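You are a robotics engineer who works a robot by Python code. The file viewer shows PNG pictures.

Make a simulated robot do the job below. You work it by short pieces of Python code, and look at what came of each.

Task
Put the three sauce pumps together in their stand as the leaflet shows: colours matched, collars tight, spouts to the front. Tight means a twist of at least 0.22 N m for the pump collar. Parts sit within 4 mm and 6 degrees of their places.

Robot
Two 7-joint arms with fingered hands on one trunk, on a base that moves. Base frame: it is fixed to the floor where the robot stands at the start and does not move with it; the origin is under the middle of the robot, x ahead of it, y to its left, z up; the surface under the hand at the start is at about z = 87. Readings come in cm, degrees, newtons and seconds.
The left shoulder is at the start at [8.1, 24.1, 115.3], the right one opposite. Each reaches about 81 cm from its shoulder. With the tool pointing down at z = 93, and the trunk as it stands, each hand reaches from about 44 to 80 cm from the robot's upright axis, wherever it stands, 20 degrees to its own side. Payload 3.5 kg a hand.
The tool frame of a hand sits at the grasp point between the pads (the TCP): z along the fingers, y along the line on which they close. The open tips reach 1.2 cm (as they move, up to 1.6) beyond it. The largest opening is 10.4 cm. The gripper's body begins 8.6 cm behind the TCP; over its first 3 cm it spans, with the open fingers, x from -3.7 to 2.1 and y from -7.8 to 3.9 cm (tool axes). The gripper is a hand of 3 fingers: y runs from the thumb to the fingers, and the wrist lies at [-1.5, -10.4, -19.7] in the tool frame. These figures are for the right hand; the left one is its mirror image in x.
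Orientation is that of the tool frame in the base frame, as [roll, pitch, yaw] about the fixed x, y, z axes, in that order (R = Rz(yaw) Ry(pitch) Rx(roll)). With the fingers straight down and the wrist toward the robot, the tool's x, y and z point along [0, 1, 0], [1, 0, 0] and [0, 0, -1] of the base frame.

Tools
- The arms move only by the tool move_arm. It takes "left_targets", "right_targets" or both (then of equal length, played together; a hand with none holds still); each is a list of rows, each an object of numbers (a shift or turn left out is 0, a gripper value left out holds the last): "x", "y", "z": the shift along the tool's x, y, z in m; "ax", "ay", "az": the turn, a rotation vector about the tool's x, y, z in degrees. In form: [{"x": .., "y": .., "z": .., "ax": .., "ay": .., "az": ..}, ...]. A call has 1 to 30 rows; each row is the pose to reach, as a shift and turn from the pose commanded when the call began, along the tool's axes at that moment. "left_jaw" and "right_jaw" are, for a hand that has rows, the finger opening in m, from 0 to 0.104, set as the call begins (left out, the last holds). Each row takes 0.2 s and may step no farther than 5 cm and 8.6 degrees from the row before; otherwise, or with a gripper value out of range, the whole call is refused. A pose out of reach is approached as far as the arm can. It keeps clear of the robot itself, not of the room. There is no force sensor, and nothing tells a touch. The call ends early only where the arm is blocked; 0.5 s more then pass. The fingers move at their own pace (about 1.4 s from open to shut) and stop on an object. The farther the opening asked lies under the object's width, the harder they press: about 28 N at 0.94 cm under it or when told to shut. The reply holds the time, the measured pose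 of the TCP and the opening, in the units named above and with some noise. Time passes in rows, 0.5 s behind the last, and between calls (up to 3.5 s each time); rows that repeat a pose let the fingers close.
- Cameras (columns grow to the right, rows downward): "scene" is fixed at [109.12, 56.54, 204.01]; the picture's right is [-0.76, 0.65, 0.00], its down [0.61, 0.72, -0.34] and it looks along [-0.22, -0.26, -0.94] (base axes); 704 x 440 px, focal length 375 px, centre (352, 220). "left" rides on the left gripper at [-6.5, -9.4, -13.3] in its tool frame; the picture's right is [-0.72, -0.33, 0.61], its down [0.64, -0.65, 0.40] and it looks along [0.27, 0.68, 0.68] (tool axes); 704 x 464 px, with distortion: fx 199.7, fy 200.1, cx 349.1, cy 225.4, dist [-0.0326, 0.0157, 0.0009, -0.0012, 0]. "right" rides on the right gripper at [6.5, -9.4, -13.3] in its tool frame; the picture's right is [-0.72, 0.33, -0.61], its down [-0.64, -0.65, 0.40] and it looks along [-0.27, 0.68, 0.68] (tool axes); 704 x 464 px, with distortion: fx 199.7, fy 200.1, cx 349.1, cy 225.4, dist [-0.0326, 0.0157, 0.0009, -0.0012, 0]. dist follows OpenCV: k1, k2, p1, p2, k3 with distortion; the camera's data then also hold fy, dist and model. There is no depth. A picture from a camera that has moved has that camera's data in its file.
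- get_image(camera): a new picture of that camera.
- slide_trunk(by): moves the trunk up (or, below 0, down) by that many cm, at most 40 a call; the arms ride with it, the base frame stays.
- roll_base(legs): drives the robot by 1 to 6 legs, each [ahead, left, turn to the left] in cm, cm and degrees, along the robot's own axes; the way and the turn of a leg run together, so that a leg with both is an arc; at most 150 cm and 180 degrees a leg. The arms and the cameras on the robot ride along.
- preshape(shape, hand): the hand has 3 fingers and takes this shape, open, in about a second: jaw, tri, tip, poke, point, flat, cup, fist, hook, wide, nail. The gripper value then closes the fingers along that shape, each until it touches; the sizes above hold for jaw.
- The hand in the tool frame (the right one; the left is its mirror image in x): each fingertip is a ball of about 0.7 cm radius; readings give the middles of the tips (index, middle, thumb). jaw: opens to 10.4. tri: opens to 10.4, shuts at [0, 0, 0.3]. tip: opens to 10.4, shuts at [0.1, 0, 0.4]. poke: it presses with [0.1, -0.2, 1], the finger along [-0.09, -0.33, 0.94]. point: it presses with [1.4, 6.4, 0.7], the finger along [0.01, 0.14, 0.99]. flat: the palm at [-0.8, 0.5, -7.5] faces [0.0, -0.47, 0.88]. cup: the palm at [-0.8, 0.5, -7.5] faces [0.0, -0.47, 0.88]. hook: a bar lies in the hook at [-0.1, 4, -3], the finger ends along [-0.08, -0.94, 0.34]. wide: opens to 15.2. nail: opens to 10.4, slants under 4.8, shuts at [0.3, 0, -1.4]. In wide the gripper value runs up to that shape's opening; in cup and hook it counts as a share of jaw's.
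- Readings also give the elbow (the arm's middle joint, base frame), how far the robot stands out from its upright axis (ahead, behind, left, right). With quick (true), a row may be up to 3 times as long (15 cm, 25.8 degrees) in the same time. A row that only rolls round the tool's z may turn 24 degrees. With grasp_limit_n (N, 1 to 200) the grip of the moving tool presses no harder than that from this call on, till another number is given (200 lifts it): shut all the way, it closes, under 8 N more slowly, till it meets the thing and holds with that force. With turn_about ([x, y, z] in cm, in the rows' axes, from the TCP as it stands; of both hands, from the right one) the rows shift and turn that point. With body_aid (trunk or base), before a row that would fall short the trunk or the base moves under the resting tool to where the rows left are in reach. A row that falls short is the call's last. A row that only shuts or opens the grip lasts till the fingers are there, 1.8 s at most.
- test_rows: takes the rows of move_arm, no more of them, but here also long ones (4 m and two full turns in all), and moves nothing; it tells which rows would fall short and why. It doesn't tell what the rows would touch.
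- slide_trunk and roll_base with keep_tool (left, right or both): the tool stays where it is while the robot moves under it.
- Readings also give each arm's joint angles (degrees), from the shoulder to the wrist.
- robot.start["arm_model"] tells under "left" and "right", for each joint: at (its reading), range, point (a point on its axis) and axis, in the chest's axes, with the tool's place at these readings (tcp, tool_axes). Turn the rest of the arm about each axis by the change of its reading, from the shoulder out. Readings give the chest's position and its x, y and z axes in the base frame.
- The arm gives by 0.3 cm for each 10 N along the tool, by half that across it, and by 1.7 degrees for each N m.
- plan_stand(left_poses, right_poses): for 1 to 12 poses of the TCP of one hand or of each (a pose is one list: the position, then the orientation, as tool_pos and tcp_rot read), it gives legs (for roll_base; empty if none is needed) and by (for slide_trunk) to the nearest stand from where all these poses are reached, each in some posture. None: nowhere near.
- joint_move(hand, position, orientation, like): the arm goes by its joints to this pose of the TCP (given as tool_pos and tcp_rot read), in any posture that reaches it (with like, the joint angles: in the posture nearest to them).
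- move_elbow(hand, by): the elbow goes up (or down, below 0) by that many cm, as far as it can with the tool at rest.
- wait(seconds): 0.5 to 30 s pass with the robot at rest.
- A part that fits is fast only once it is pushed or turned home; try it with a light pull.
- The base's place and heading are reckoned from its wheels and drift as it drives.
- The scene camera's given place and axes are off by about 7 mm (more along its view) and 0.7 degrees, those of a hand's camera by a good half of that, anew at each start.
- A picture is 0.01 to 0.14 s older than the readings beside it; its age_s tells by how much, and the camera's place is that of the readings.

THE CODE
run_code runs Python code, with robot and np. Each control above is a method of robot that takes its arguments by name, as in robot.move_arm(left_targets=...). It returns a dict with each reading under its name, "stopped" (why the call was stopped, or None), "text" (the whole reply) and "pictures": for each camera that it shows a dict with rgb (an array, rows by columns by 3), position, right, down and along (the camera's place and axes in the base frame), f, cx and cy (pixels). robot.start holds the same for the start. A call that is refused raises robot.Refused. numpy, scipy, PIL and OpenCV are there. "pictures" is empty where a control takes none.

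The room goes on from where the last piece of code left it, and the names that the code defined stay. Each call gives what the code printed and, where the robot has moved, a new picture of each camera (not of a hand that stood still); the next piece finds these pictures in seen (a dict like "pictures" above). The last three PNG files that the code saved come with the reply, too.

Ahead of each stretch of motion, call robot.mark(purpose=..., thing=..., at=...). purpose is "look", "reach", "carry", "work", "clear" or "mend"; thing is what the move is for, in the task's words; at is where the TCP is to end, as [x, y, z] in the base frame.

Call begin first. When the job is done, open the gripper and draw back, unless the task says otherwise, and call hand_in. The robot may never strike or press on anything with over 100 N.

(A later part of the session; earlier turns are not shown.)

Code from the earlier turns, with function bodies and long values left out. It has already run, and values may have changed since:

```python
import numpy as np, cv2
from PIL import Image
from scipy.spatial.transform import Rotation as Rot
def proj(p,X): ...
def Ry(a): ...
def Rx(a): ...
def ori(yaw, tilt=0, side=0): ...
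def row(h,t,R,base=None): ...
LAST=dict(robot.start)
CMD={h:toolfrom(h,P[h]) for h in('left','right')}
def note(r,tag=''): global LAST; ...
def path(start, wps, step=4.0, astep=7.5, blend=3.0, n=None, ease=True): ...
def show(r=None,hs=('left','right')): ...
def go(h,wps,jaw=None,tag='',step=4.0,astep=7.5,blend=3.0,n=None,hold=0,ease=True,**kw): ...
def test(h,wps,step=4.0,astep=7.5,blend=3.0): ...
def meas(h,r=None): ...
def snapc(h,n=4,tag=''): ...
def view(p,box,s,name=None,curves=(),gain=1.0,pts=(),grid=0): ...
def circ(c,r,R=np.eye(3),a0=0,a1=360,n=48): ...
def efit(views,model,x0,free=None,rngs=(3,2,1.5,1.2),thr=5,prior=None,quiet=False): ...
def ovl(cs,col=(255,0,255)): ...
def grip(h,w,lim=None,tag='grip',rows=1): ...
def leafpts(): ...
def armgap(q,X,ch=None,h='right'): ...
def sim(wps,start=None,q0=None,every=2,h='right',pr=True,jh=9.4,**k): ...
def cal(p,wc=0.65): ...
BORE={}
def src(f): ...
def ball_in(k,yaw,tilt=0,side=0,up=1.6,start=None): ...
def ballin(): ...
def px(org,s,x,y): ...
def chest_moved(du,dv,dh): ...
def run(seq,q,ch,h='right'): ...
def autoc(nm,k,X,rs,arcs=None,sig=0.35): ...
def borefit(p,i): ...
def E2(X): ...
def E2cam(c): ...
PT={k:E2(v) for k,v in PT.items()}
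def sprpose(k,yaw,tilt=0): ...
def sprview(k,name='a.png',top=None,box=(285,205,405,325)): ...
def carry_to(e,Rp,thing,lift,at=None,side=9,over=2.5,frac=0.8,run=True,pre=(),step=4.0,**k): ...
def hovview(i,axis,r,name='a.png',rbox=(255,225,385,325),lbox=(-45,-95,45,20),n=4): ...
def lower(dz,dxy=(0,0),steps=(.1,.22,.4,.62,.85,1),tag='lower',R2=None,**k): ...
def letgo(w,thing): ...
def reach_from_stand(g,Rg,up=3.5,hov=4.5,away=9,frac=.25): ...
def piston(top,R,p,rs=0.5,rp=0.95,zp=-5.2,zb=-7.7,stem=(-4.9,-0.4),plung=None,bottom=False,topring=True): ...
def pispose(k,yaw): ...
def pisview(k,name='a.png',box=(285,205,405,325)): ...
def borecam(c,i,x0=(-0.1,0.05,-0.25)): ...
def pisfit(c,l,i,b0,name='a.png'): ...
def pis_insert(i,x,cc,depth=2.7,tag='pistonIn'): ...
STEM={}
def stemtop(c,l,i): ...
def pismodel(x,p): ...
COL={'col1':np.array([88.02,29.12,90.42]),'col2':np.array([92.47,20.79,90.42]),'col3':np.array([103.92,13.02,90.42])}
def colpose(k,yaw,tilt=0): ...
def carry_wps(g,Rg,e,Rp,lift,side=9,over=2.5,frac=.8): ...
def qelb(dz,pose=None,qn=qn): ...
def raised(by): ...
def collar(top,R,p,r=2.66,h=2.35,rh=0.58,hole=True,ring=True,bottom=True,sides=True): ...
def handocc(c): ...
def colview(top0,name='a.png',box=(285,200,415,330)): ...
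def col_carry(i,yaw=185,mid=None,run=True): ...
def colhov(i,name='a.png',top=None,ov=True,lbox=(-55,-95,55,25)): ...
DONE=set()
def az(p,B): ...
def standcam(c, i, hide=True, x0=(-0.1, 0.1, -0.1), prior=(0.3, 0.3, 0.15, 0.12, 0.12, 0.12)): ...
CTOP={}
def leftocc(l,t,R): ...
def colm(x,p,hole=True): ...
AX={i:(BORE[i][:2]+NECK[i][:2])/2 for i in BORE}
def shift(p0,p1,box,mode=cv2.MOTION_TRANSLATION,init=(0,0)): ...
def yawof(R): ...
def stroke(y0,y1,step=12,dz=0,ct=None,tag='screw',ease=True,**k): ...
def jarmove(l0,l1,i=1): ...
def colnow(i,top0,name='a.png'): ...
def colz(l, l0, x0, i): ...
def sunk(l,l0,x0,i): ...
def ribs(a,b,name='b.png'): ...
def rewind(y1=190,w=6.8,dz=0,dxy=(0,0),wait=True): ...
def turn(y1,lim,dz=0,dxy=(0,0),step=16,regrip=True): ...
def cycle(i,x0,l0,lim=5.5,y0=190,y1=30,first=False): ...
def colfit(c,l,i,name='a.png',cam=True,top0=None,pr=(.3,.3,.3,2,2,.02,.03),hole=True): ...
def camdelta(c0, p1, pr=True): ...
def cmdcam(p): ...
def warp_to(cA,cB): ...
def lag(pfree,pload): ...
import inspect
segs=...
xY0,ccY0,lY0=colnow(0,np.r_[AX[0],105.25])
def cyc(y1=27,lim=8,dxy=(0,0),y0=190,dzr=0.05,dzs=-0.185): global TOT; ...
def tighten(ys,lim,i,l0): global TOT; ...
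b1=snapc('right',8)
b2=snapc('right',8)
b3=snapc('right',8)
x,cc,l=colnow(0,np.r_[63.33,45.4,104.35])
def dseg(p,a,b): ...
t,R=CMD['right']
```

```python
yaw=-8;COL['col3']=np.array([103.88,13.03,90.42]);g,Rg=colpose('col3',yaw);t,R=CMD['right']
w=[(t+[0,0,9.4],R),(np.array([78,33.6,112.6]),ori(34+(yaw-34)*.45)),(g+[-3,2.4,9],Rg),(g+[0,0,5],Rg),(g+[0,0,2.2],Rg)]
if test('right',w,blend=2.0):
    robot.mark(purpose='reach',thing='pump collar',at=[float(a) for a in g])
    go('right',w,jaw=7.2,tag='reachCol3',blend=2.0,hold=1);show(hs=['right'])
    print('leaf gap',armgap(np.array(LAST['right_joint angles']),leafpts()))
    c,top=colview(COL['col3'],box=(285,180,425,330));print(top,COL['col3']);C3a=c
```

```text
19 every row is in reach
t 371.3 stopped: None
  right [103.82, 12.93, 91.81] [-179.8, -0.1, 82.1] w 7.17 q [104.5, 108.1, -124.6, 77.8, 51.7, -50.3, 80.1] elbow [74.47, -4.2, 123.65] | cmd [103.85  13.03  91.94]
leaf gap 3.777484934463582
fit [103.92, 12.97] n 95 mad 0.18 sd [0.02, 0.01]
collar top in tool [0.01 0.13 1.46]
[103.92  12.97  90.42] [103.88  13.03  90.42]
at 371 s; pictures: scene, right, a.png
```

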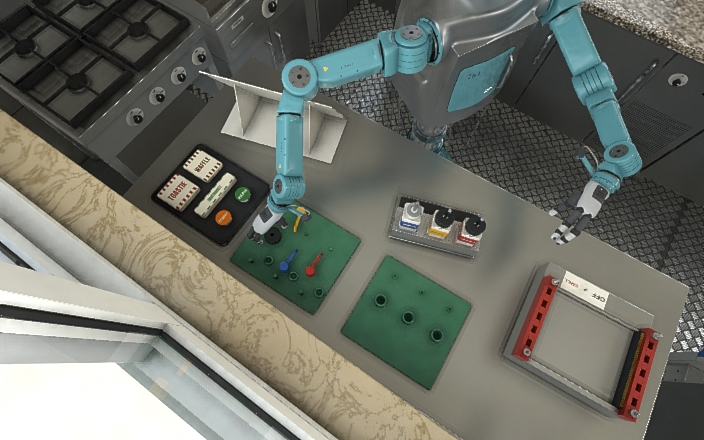

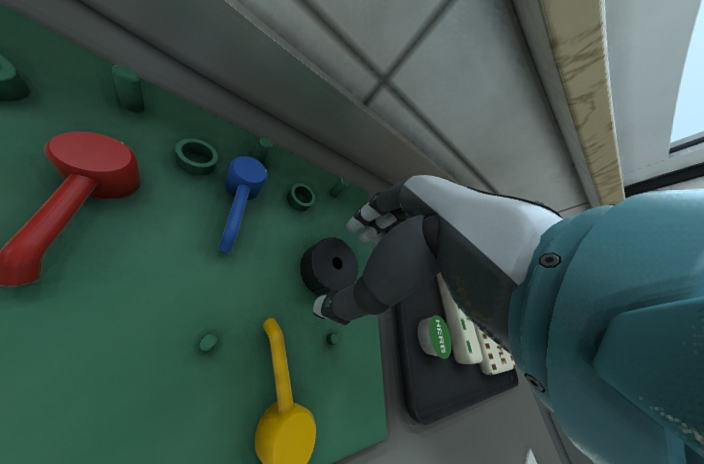

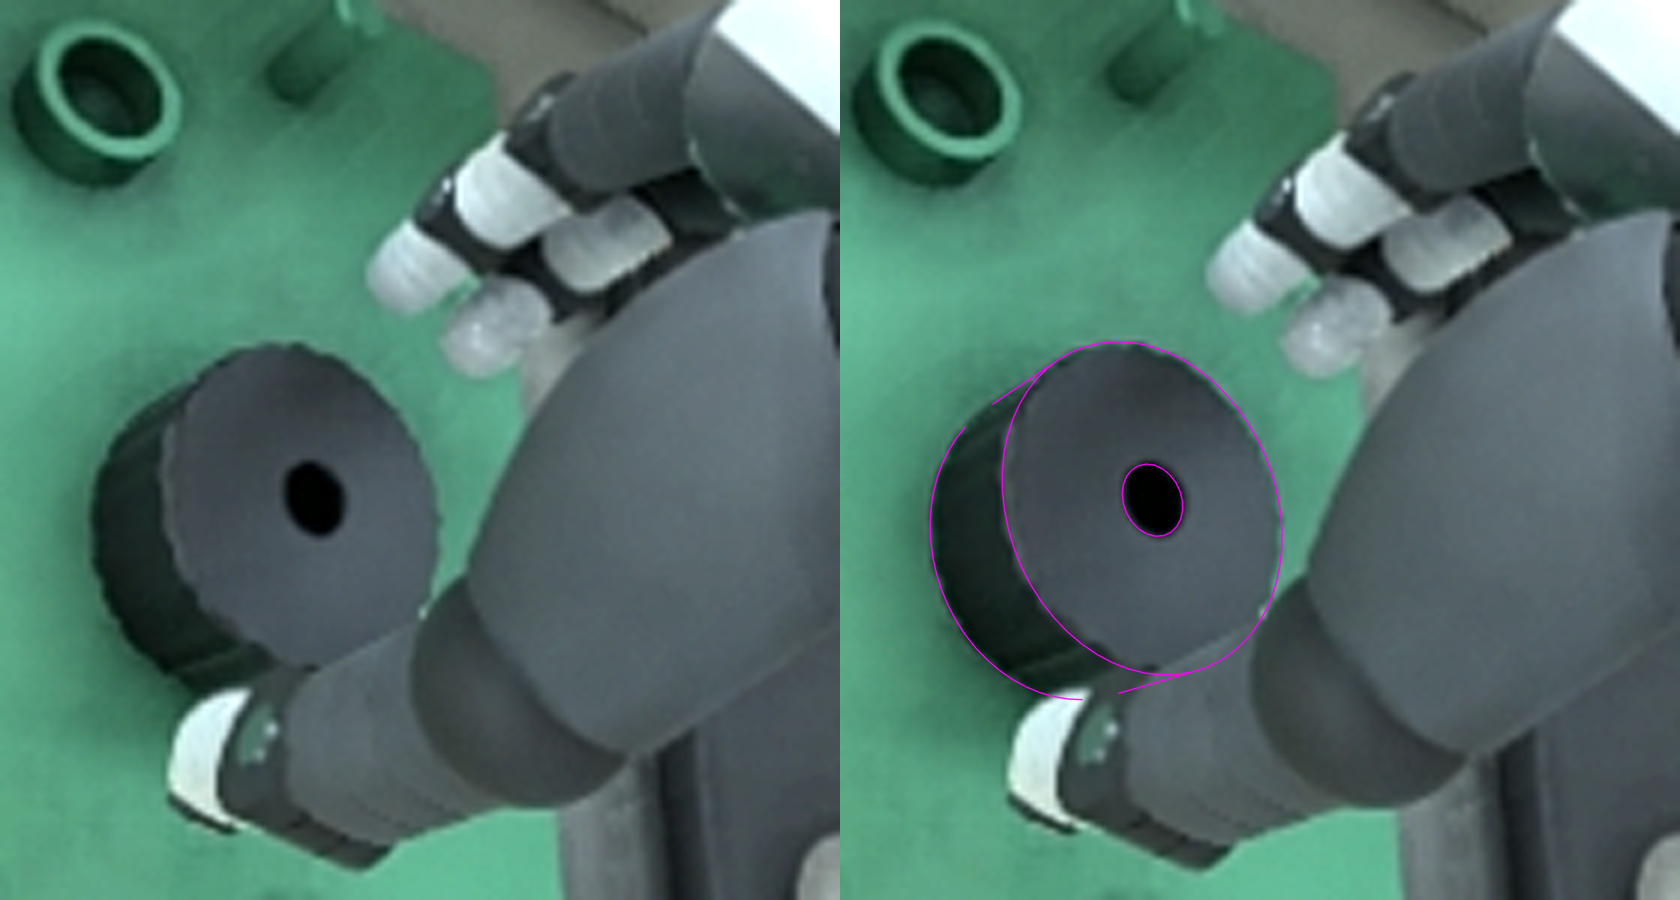

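```python
d=Rg@np.array([0,0.13,0]);lower(2.12,d[:2],steps=(.35,.75,1));grip('right',0,12);show(hs=['right']);print(LAST['right_fingertips'],armgap(np.array(LAST['right_joint angles']),leafpts()))
c,top=colview(COL['col3']);C3b=c
CT=np.array([0.0,0.0,-0.48])
for mid in ((86,26),(83,30)): col_carry(-1,yaw=185,mid=mid,run=False)
```

```text
t 373.9 stopped: None
  right [103.92, 13.07, 89.8] [-179.8, -0.1, 82.1] w 4.69 q [104.4, 105.4, -130.2, 75.0, 52.3, -45.8, 83.6] elbow [74.84, -3.14, 123.44] | cmd [103.98  13.02  89.82]
[[0.63, 3.08, 0.41], [-1.12, 2.97, 0.41], [0.02, -3.16, 0.34]] 3.820730470824761
fit [103.89, 12.96] n 61 mad 0.12 sd [0.02, 0.01]
collar top in tool [-0.06 -0.07 -0.62]
rows 28 max err 0.01 min leaf 3.7 min jars 18.1 min margin 16.0 q end [101.  75. -88.  88. 129. -98. -87.]
side gap to stems while low {1: np.float64(17.84010889306247), 0: np.float64(8.943185892460804)}
30 right hand would fall short: row 27, 28, 29, 30 (row 27: joint 3, 7 at its end (1 is at the shoulder); short by 0.6 cm and 118.0 degrees; another posture of the arm reaches the last pose; with body_aid the robot looks for a place from which the rows are in reach)
rows 28 max err 0.01 min leaf 3.7 min jars 18.1 min margin 16.0 q end [101.  75. -88.  88. 129. -98. -87.]
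side gap to stems while low {1: np.float64(17.84010889306247), 0: np.float64(8.943185892460804)}
30 right hand would fall short: row 27, 28, 29, 30 (row 27: joint 3, 7 at its end (1 is at the shoulder); short by 0.6 cm and 118.0 degrees; another posture of the arm reaches the last pose; with body_aid the robot looks for a place from which the rows are in reach)
at 374 s; pictures: scene, right, a.png
```

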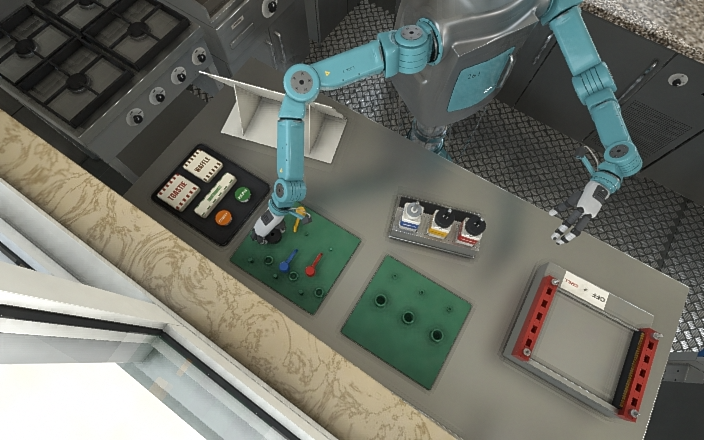

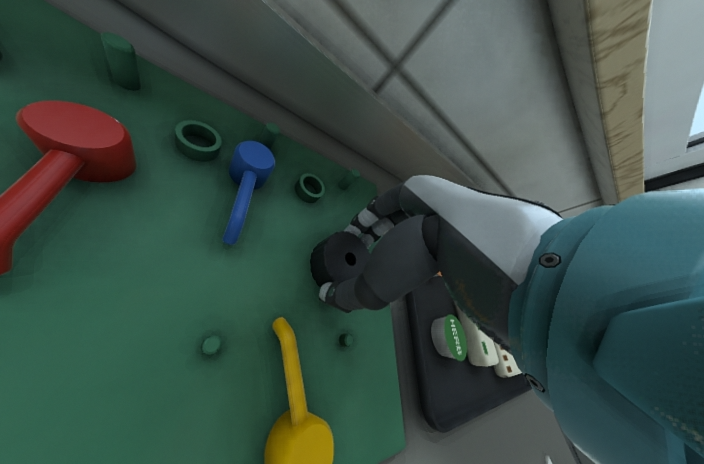

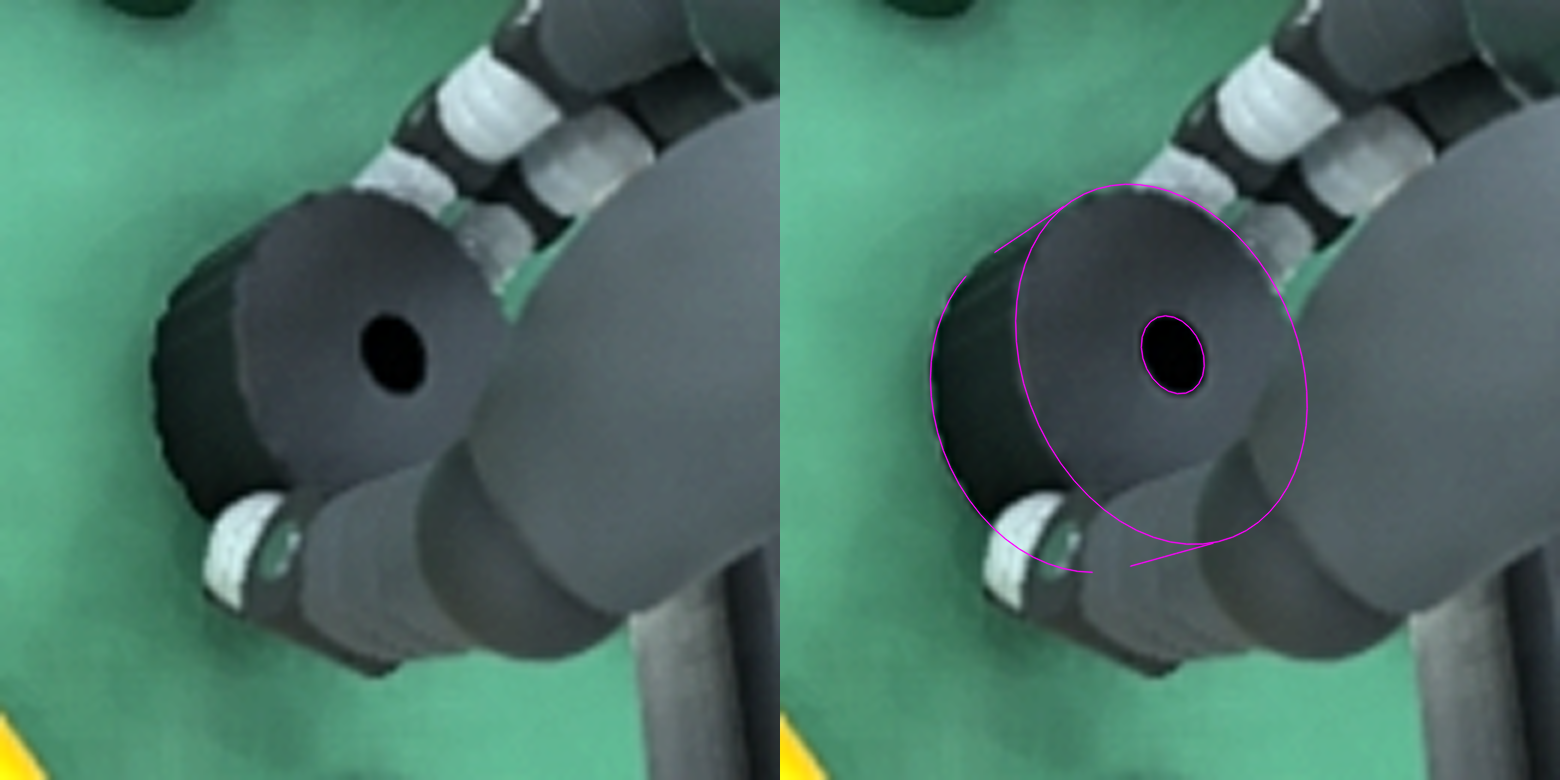

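```python
_row0=row;_prev={}
def rows_unwrapped(h,ps):
    out=[];pv=np.zeros(3)
    for t_,R_ in ps:
        r=_row0(h,t_,R_);v=np.array([r.get('ax',0),r.get('ay',0),r.get('az',0)]);n=np.linalg.norm(v)
        if n>1e-6:
            v2=v*(1-360/n)
            if np.linalg.norm(v2-pv)<np.linalg.norm(v-pv): v=v2
        pv=v;r.update(ax=float(v[0]),ay=float(v[1]),az=float(v[2]));out.append(r)
    return out
def play(ps,jaw=None,tag='',**kw):
    N=max(len(v) for v in ps.values());ps={h:v+[v[-1]]*(N-len(v)) for h,v in ps.items()}
    for i in range(0,N,30):
        a={h+'_targets':rows_unwrapped(h,v[i:i+30]) for h,v in ps.items()}
        for h,j in (jaw or {}).items(): a[h+'_jaw']=float(j)/100
        r=robot.move_arm(**a,**kw)
        for h,v in ps.items(): CMD[h]=v[i:i+30][-1]
        note(r,tag)
        if r['stopped'] or 'short' in r['text']:
            print('!!',r['text']);break
    return r
def testps(ps,h='right'):
    if len(ps)>30: ps=[ps[i] for i in np.linspace(0,len(ps)-1,30).round().astype(int)]
    r=robot.test_rows(**{h+'_targets':rows_unwrapped(h,ps)});print(len(ps),r['text'].split('\n')[0]);return r['text'].startswith('every')
def test(h,wps,step=4.0,astep=7.5,blend=3.0): return testps(path(CMD[h],wps,step,astep,blend),h)
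def col_carry(i,yaw=185,mid=None,run=True):
    g,Rg=CMD['right'];Rp=ori(yaw);e=STEM[i]+[-0.1,0.05,0.6+2.35]-Rp@CT;y0=np.degrees(np.arctan2(Rg[1,1],Rg[0,1]));f=lambda s:ori(y0+(yaw-y0)*s)
    w=[(g+[0,0,7],f(.08)),(np.r_[mid,110.5],f(.45)),(e+[4.5,-2,3.0],f(.88)),(e+[0,0,1.6],Rp),(e,Rp)];s=(g+[0,0,.8],Rg)
    ps=[s]+path(s,w,blend=2.5,astep=8);ps.append(ps[-1]);sim(w,blend=2.5,pr=False,jh=15.4)
    dmin={j:min(np.hypot(*(t-STEM[j])[:2]) for t,R in ps if t[2]<112.2) for j in STEM if j!=i};print('side gap to stems while low',dmin,len(ps))
    if testps(ps) and run and min(dmin.values())>7:
        robot.mark(purpose='carry',thing='pump collar',at=[float(a) for a in BORE[i]]);play({'right':ps},tag='carryCol');show(hs=['right']);print(LAST['right_fingertips']);return True
col_carry(-1,yaw=185,mid=(86,26),run=False)
```

```text
rows 28 max err 0.02 min leaf 3.7 min jars 18.1 min margin 16.0 q end [102.  75. -89.  88. 129. -98. -87.]
side gap to stems while low {1: np.float64(17.84010889306247), 0: np.float64(8.943185892460804)} 28
28 every row is in reach
at 374 s; pictures: scene
```

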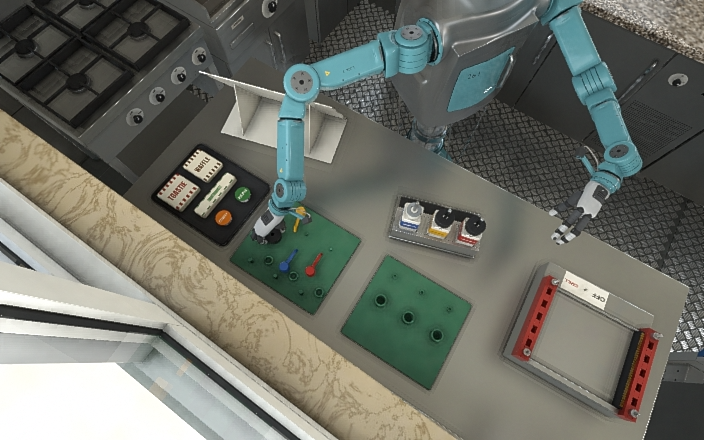

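```python
if col_carry(-1,yaw=185,mid=(86,26)):
    c,l=colhov(-1,name='b.png') if 'name' in inspect.signature(colhov).parameters else colhov(-1)
    x,cc=colfit(c,l,-1);print(x)
```

```text
rows 28 max err 0.02 min leaf 3.7 min jars 18.1 min margin 16.0 q end [102.  75. -89.  88. 129. -98. -87.]
side gap to stems while low {1: np.float64(17.84010889306247), 0: np.float64(8.943185892460804)} 28
28 every row is in reach
t 379.8 stopped: None
  right [68.55, 37.9, 111.67] [179.7, 0.0, -85.1] w 4.47 q [99.9, 75.1, -87.8, 87.8, 128.6, -97.5, -87.8] elbow [76.76, 12.92, 127.73] | cmd [ 68.49  38.01 111.66]
[[0.58, 2.96, 0.4], [-1.16, 2.88, 0.38], [0.02, -3.16, 0.34]]
  left drift [ 0.02 -0.05  0.03  0.05  0.02 -0.01] 8
left box (568, 78, 678, 198) rows from 720
fit [-0.06, 0.16, -0.09, -0.0, 0.0, -0.0] n 49 mad 0.17 sd [0.08, 0.06, 0.13, 0.12, 0.12, 0.12]
fit [68.62, 37.95, 112.32, 0.27, 3.05, 2.64, 2.37] n 117 mad 0.2 sd [0.02, 0.02, 0.02, 0.55, 0.66]
top-bore [0.08 0.04 8.32] top-stem [ 0.03 -0.01] tilt [0.27 3.05] in tool [-0.13 -0.11 -0.58] tool-cmd [ 0.03 -0.2   0.08]
[ 68.62  37.95 112.32   0.27   3.05   2.64   2.37]
at 380 s; pictures: scene, right, b.png, a.png
```

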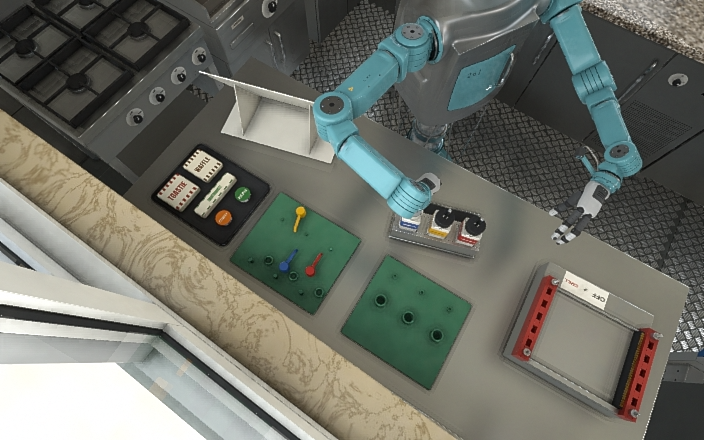

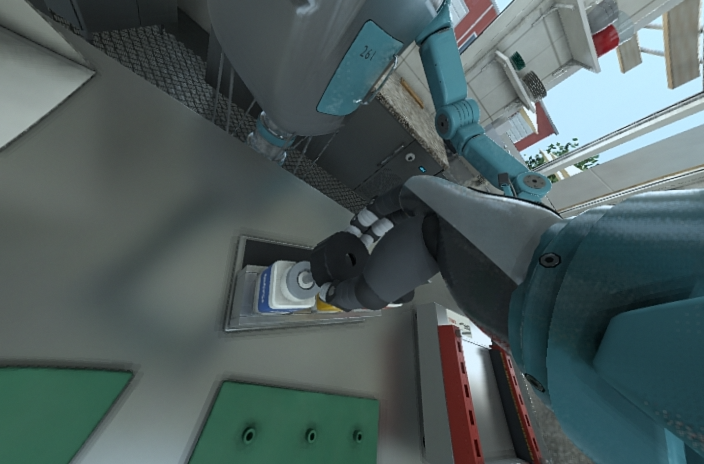

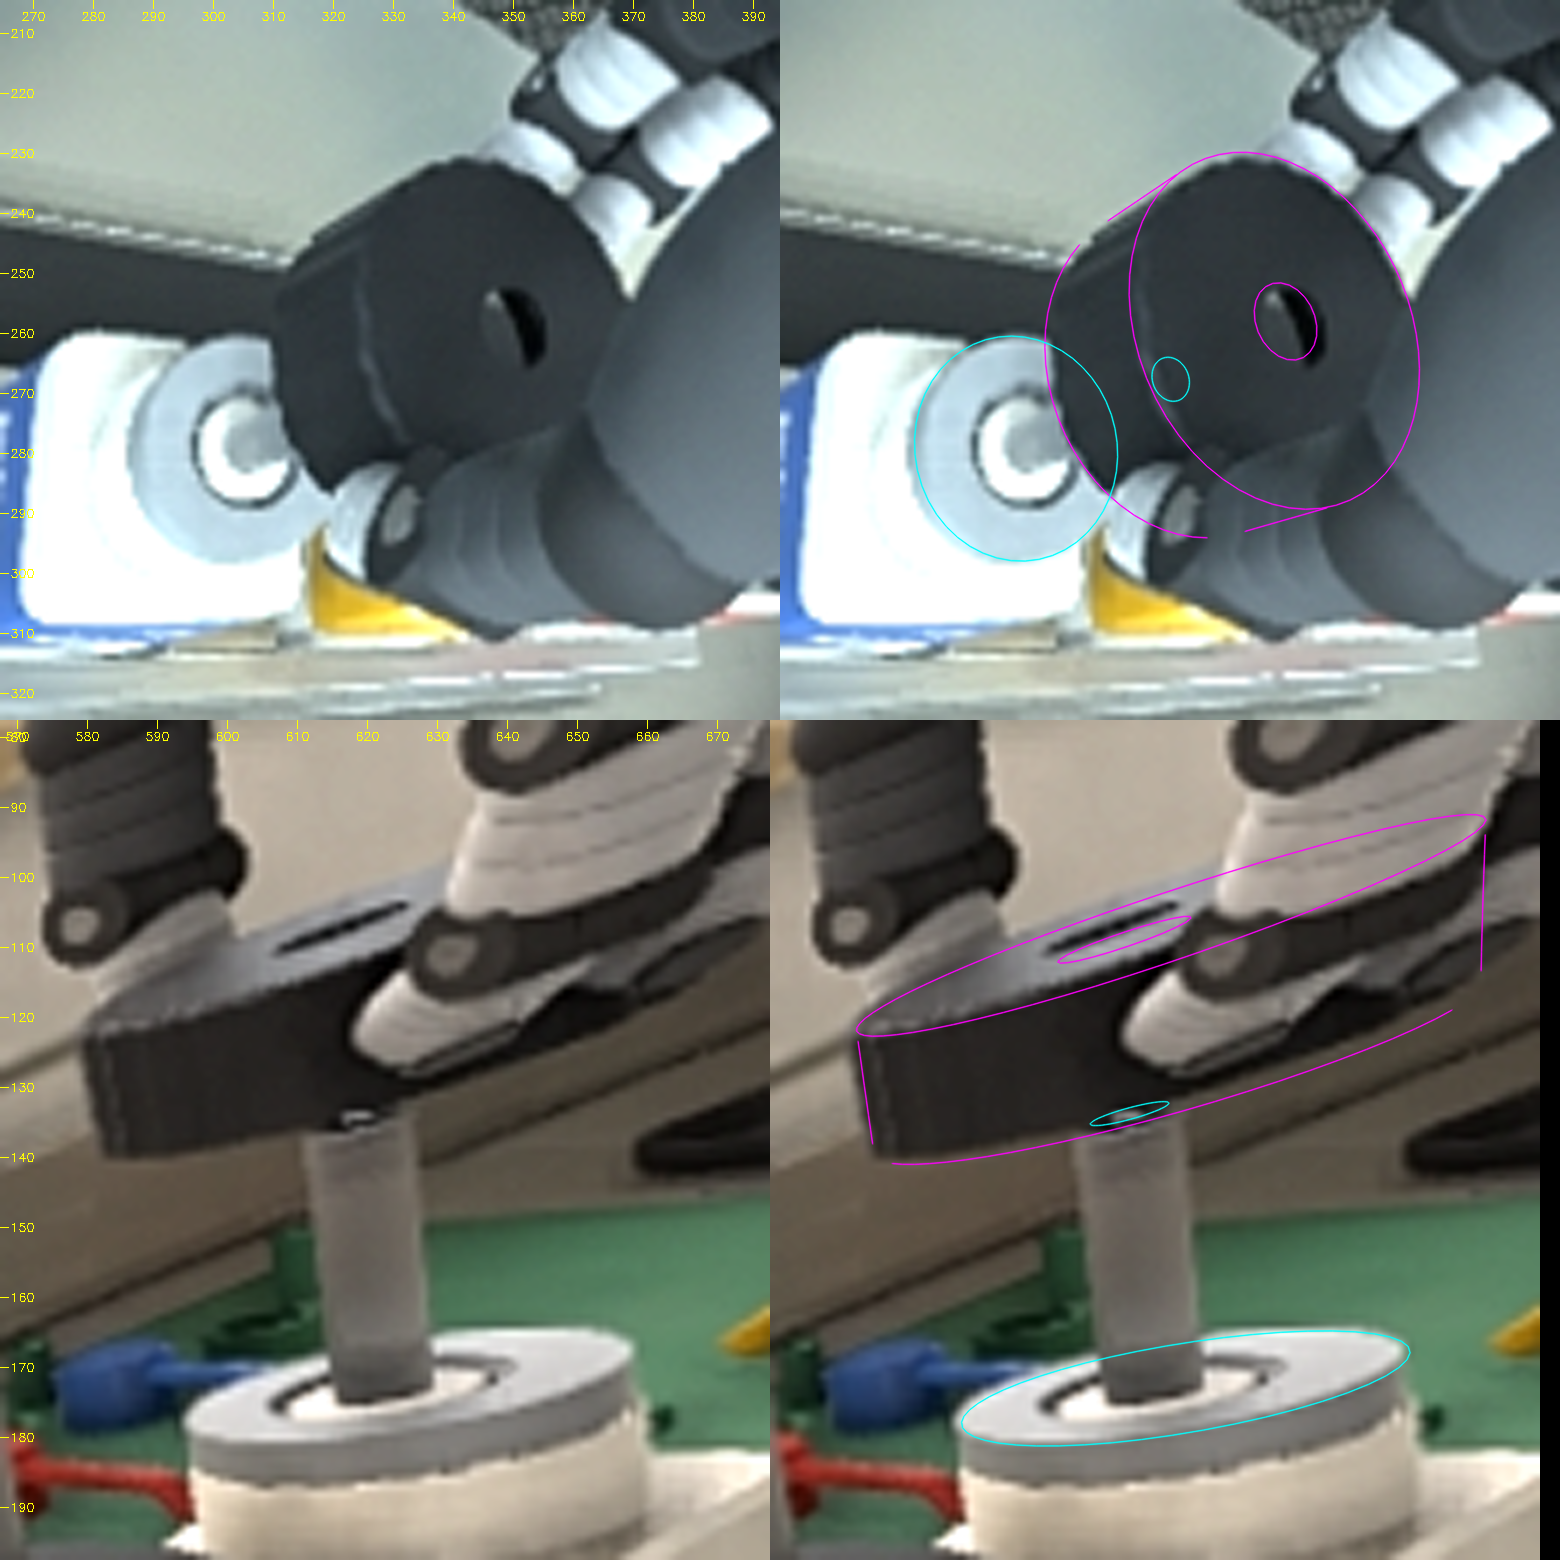

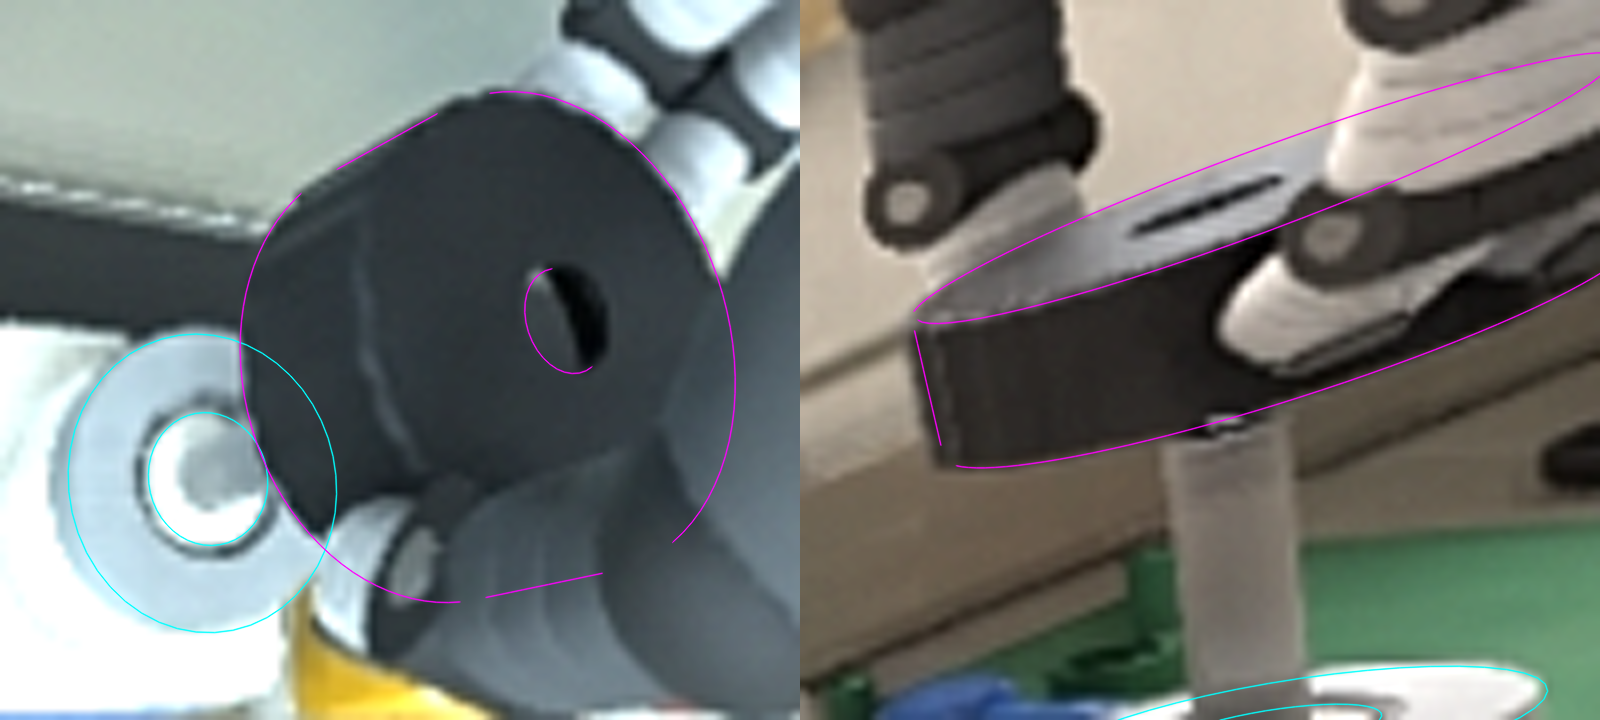

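```python
x2,cc2=colfit(c,l,-1,name='b.png',cam=False,pr=(.3,.3,.3,.6,.6,.02,.03),hole=False)
x3,cc3=colfit(c,l,-1,name='a.png',cam=True,pr=(.3,.3,.3,.6,.6,.02,.03),hole=False)
# hole centre in the left picture against the stem's axis
for z in (112.2,112.3,112.4): print(z,proj(l,np.r_[STEM[-1][:2],z]),proj(l,np.r_[BORE[-1][:2],z]))
print(proj(l,STEM[-1]-[0,0,1]),proj(l,STEM[-1]-[0,0,4]))
```

```text
fit [68.6, 38.07, 112.32, 0.77, 2.36, 2.64, 2.37] n 110 mad 0.14 sd [0.02, 0.01, 0.02, 0.51, 0.62]
top-bore [0.06 0.16 8.32] top-stem [0.01 0.1 ] tilt [0.77 2.36] in tool [-0.09 -0.15 -0.66] tool-cmd [-0.03 -0.04 -0.01]
fit [-0.06, 0.16, -0.09, -0.0, 0.0, -0.0] n 49 mad 0.17 sd [0.08, 0.06, 0.13, 0.12, 0.12, 0.12]
fit [68.62, 37.96, 112.32, 0.24, 3.26, 2.64, 2.37] n 110 mad 0.19 sd [0.02, 0.02, 0.02, 0.44, 0.68]
top-bore [0.08 0.05 8.33] top-stem [ 0.03 -0.  ] tilt [0.24 3.26] in tool [-0.14 -0.11 -0.58] tool-cmd [ 0.03 -0.2   0.08]
112.2 [[616.87 108.49]] [[618.03 108.14]]
112.3 [[616.81 107.62]] [[617.97 107.26]]
112.4 [[616.75 106.74]] [[617.92 106.38]]
[[619.43 141.74]] [[621.51 164.63]]
at 380 s; pictures: b.png, a.png
```

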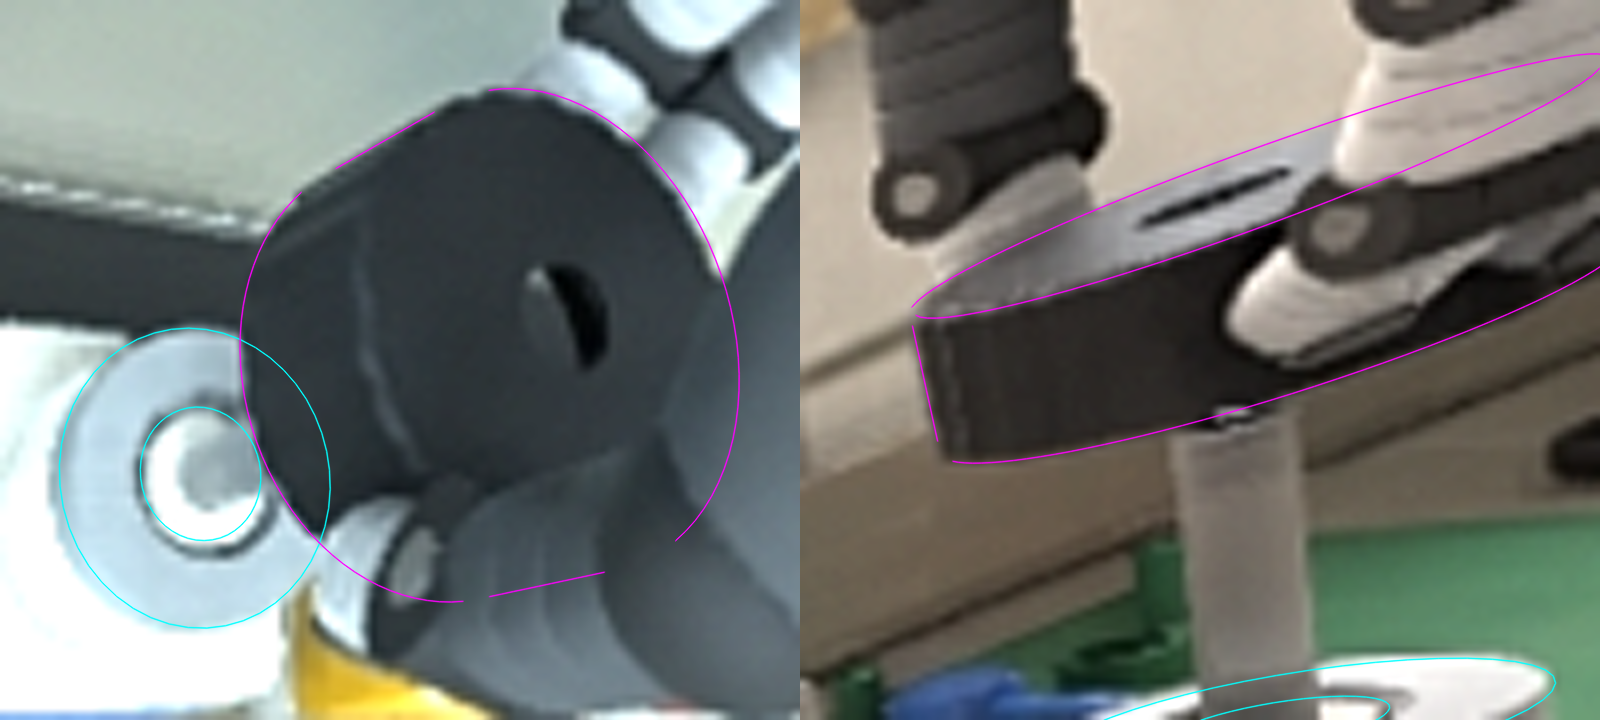

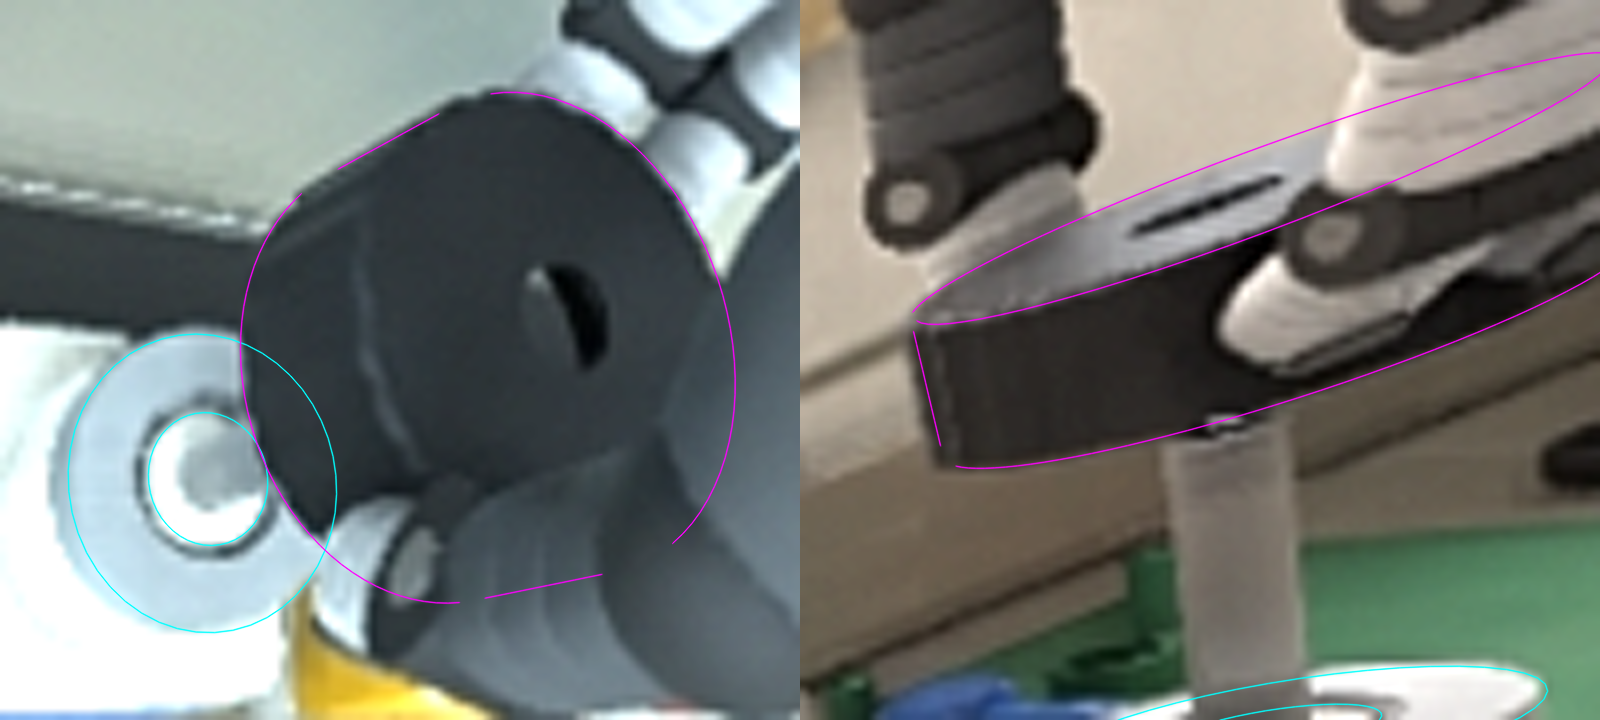

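```python
t,R=CMD['right'];D=Ry(-2.0)@Rx(-0.2);top=np.array([68.61,38.0,112.32])-np.array([0.02,-0.1,0.04])
t2=top+D@(t-top);print(t2-t)
lower(4.6,(t2-t)[:2]+[-0.03,-0.02],steps=(.15,.35,.52,.66,.8,.92,1),R2=D@R);show(hs=['right']);print(LAST['right_fingertips'])
x1,cc1,l1=colnow(-1,np.array([68.58,37.97,107.7]));print(x1)
```

```text
[ 0.02 -0.   -0.  ]
t 381.6 stopped: None
  right [68.63, 37.94, 107.04] [-178.0, -0.2, -85.2] w 4.43 q [94.6, 75.6, -89.2, 89.8, 125.0, -91.6, -90.5] elbow [77.18, 12.43, 126.82] | cmd [ 68.48  37.99 107.06]
[[0.72, 3.04, 0.4], [-1.04, 2.96, 0.52], [0.02, -3.16, 0.34]]
  left drift [ 0.02 -0.03  0.01  0.02  0.01 -0.01] 8
fit [-0.1, 0.1, -0.1, 0.0, 0.0, 0.0] n 6 mad 0.0 sd [0.3, 0.3, 0.15, 0.12, 0.12, 0.12]
fit [68.62, 38.06, 107.67, -2.69, 3.98, 2.64, 2.37] n 92 mad 0.23 sd [0.04, 0.03, 0.03, 1.06, 1.74]
top-bore [0.08 0.15 3.67] top-stem [0.03 0.1 ] tilt [-2.69  3.98] in tool [-0.18 -0.05 -0.53] tool-cmd [ 0.12 -0.12  0.08]
[ 68.62  38.06 107.67  -2.69   3.98   2.64   2.37]
at 382 s; pictures: scene, right, a.png
```

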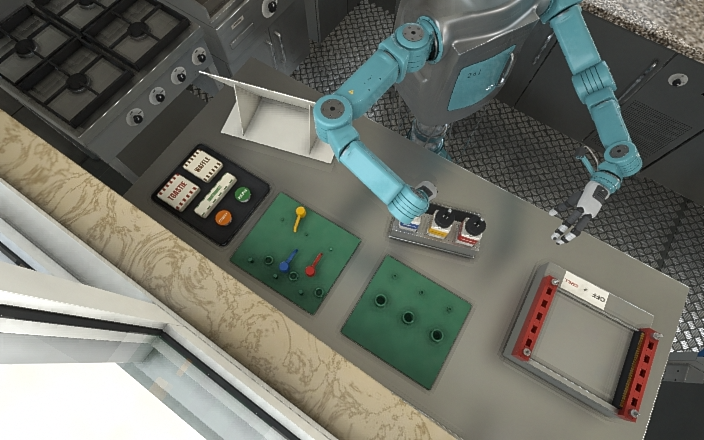

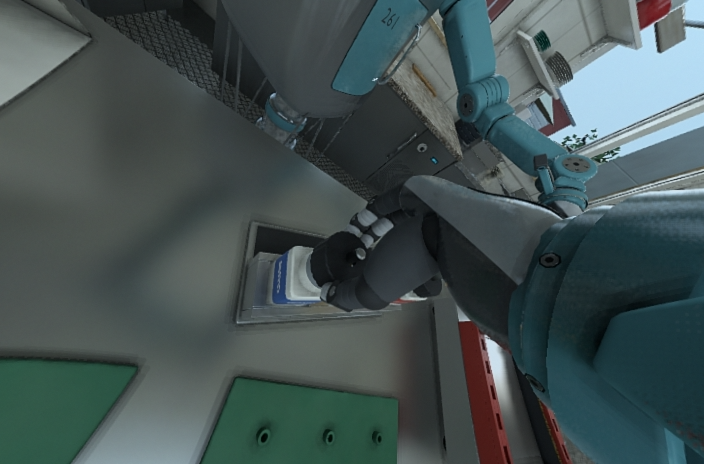

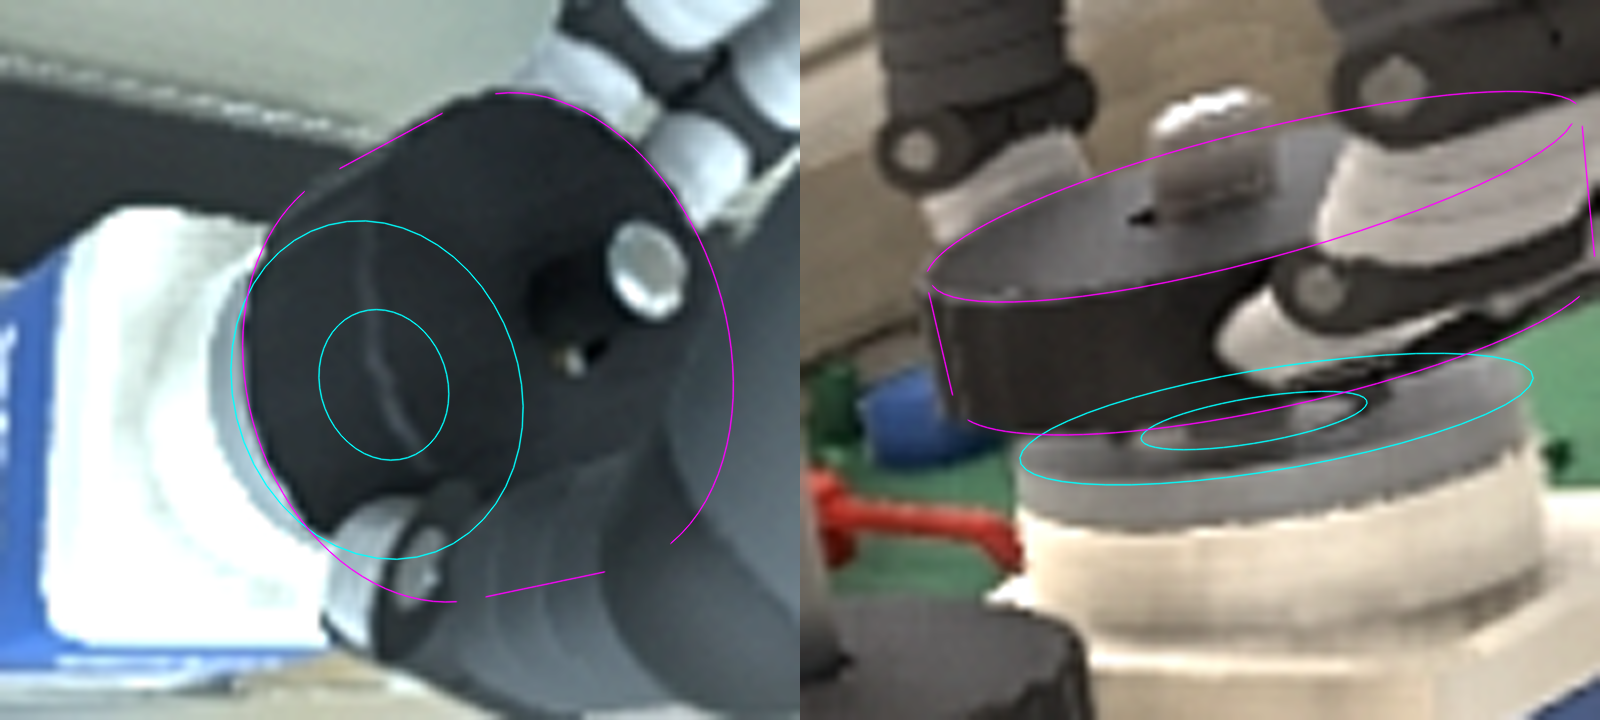

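```python
l=l1;t_,R_=meas('right');lo=leftocc(l,t_,R_)
xs=[]
for t0 in ((0,0),(1,1),(-2,2)):
    x=efit([lo],lambda x,p:colm(x,p,False),np.r_[68.62,38.04,107.68,t0,2.64,2.37],free=[0,1,2,3,4],rngs=(2.5,2,1.5,1.2),prior=(.05,.05,.3,3,3,.02,.03));xs.append(x)
box=(574,112,684,192)
A=view(l,box,7,None,ovl(collar(np.r_[68.62,38.06,107.68],np.eye(3),l))+ovl([circ(np.r_[68.62,38.06,107.68],.58)],(0,255,255)),2.0)
B=view(l,box,7,None,ovl(colm(xs[0],l,False)),2.0);C=view(l,box,7,None,[],2.0,grid=10);D_=view(l,box,7,None,ovl(colm(xs[2],l,False)),2.0)
Image.fromarray(np.vstack([np.hstack([A,B]),np.hstack([C,D_])])).save('a.png')
```

```text
fit [68.63, 38.09, 107.55, 0.0, 0.0, 2.64, 2.37] n 58 mad 0.23 sd [0.06, 0.04, 0.04, 3.0, 3.0]
fit [68.62, 38.19, 107.69, -1.42, 4.12, 2.64, 2.37] n 57 mad 0.16 sd [0.05, 0.04, 0.04, 0.93, 1.12]
fit [68.63, 38.18, 107.68, -1.75, 3.8, 2.64, 2.37] n 57 mad 0.15 sd [0.05, 0.05, 0.04, 0.92, 1.25]
at 382 s; pictures: a.png
```

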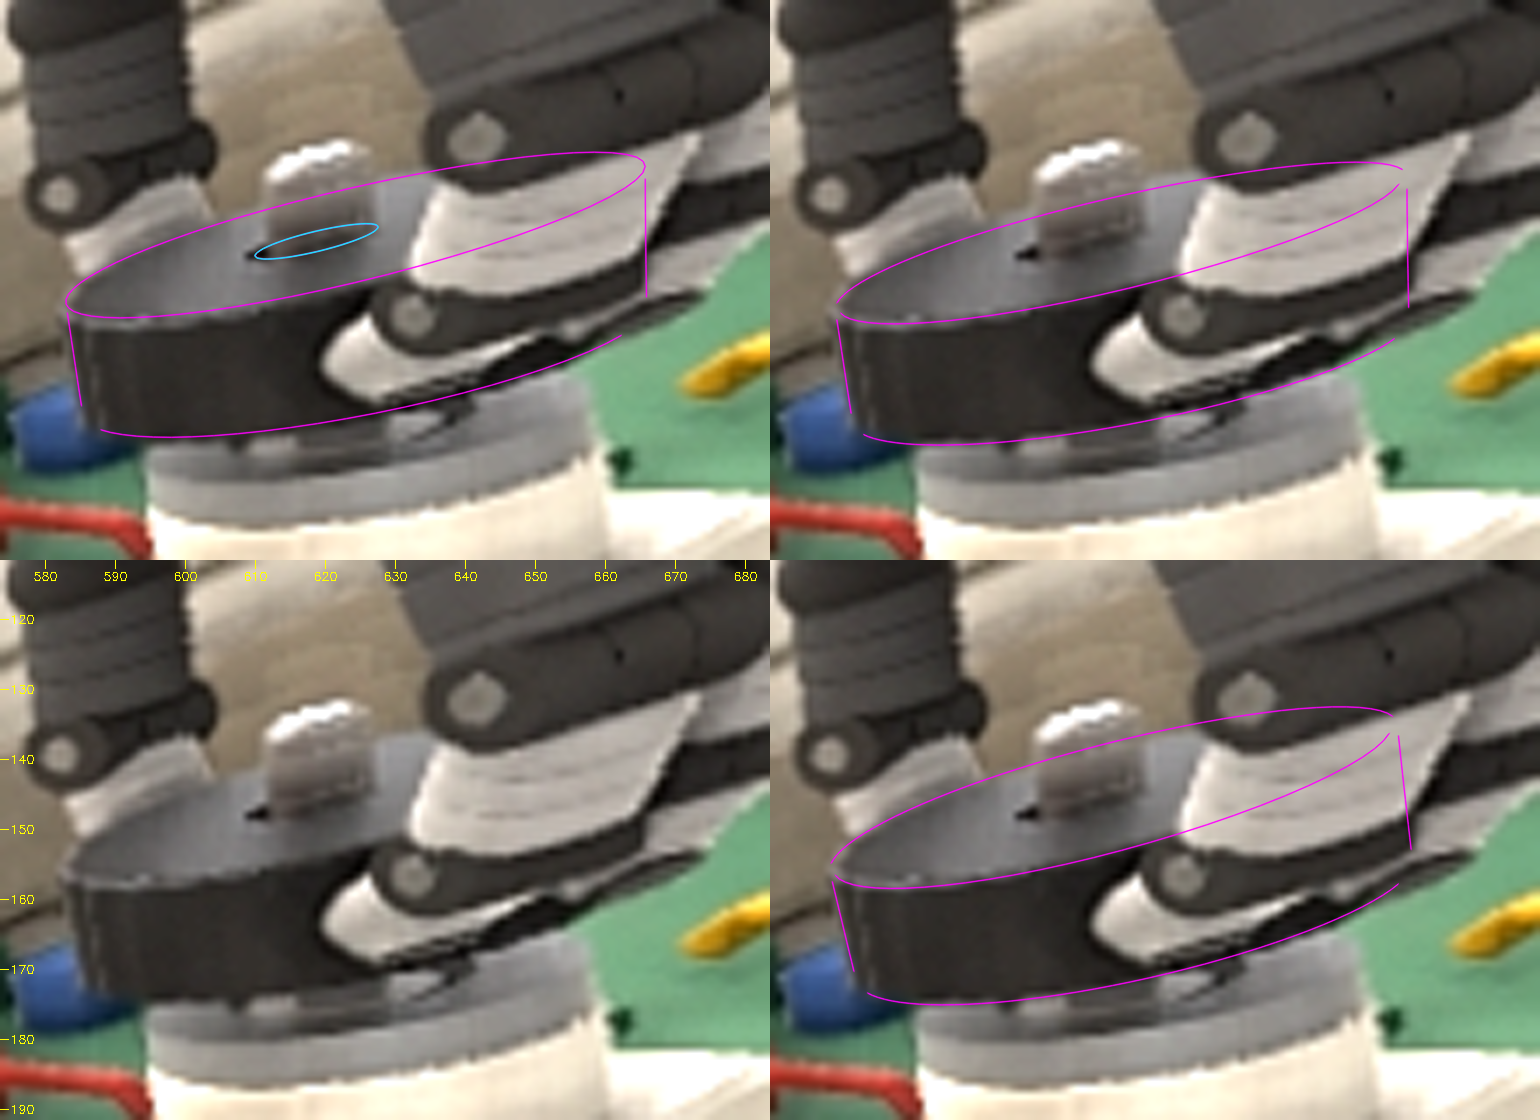

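```python
t,R=CMD['right'];n=np.array([-1.8/57.3,3.4/57.3,1]);n2=np.array([0,0.4/57.3,1]);D=Rot.from_rotvec(np.cross(n,n2)).as_matrix();print(D@n*57.3,-(D@R)[:,2]*57.3)
top=t+R@np.array([-0.13,-0.1,-0.58]);t2=top+D@(t-top)
zt=104.2-0.12
lower(t[2]-zt,(t2-t)[:2]+[-0.03,-0.09],steps=(.1,.28,.48,.66,.82,.93,1),R2=D@R);show(hs=['right']);print(LAST['right_fingertips'])
xB0,ccB0,lB0=colnow(-1,np.r_[AX[-1],105.22]);print(xB0)
```

```text
[ 0.    0.4  57.43] [-0.2  -2.8  57.23]
t 383.4 stopped: None
  right [68.36, 37.77, 104.55] [-179.9, 3.1, -85.2] w 4.45 q [90.5, 77.7, -89.4, 90.9, 126.1, -85.9, -95.8] elbow [77.16, 11.56, 126.12] | cmd [ 68.44  37.93 104.08]
[[0.72, 3.04, 0.4], [-1.11, 2.94, 0.39], [0.02, -3.16, 0.34]]
  left drift [-0.01 -0.08  0.03  0.02  0.01 -0.01] 8
fit [-0.1, 0.1, -0.1, 0.0, 0.0, 0.0] n 6 mad 0.0 sd [0.3, 0.3, 0.15, 0.12, 0.12, 0.12]
fit [68.64, 37.88, 105.18, -1.43, 0.78, 2.64, 2.37] n 99 mad 0.19 sd [0.03, 0.02, 0.02, 0.87, 1.19]
top-bore [ 0.1  -0.03  1.19] top-stem [ 0.05 -0.08] tilt [-1.43  0.78] in tool [-0.13 -0.15 -0.85] tool-cmd [ 0.07 -0.15  0.25]
[ 68.64  37.88 105.18  -1.43   0.78   2.64   2.37]
at 383 s; pictures: scene, right, a.png
```

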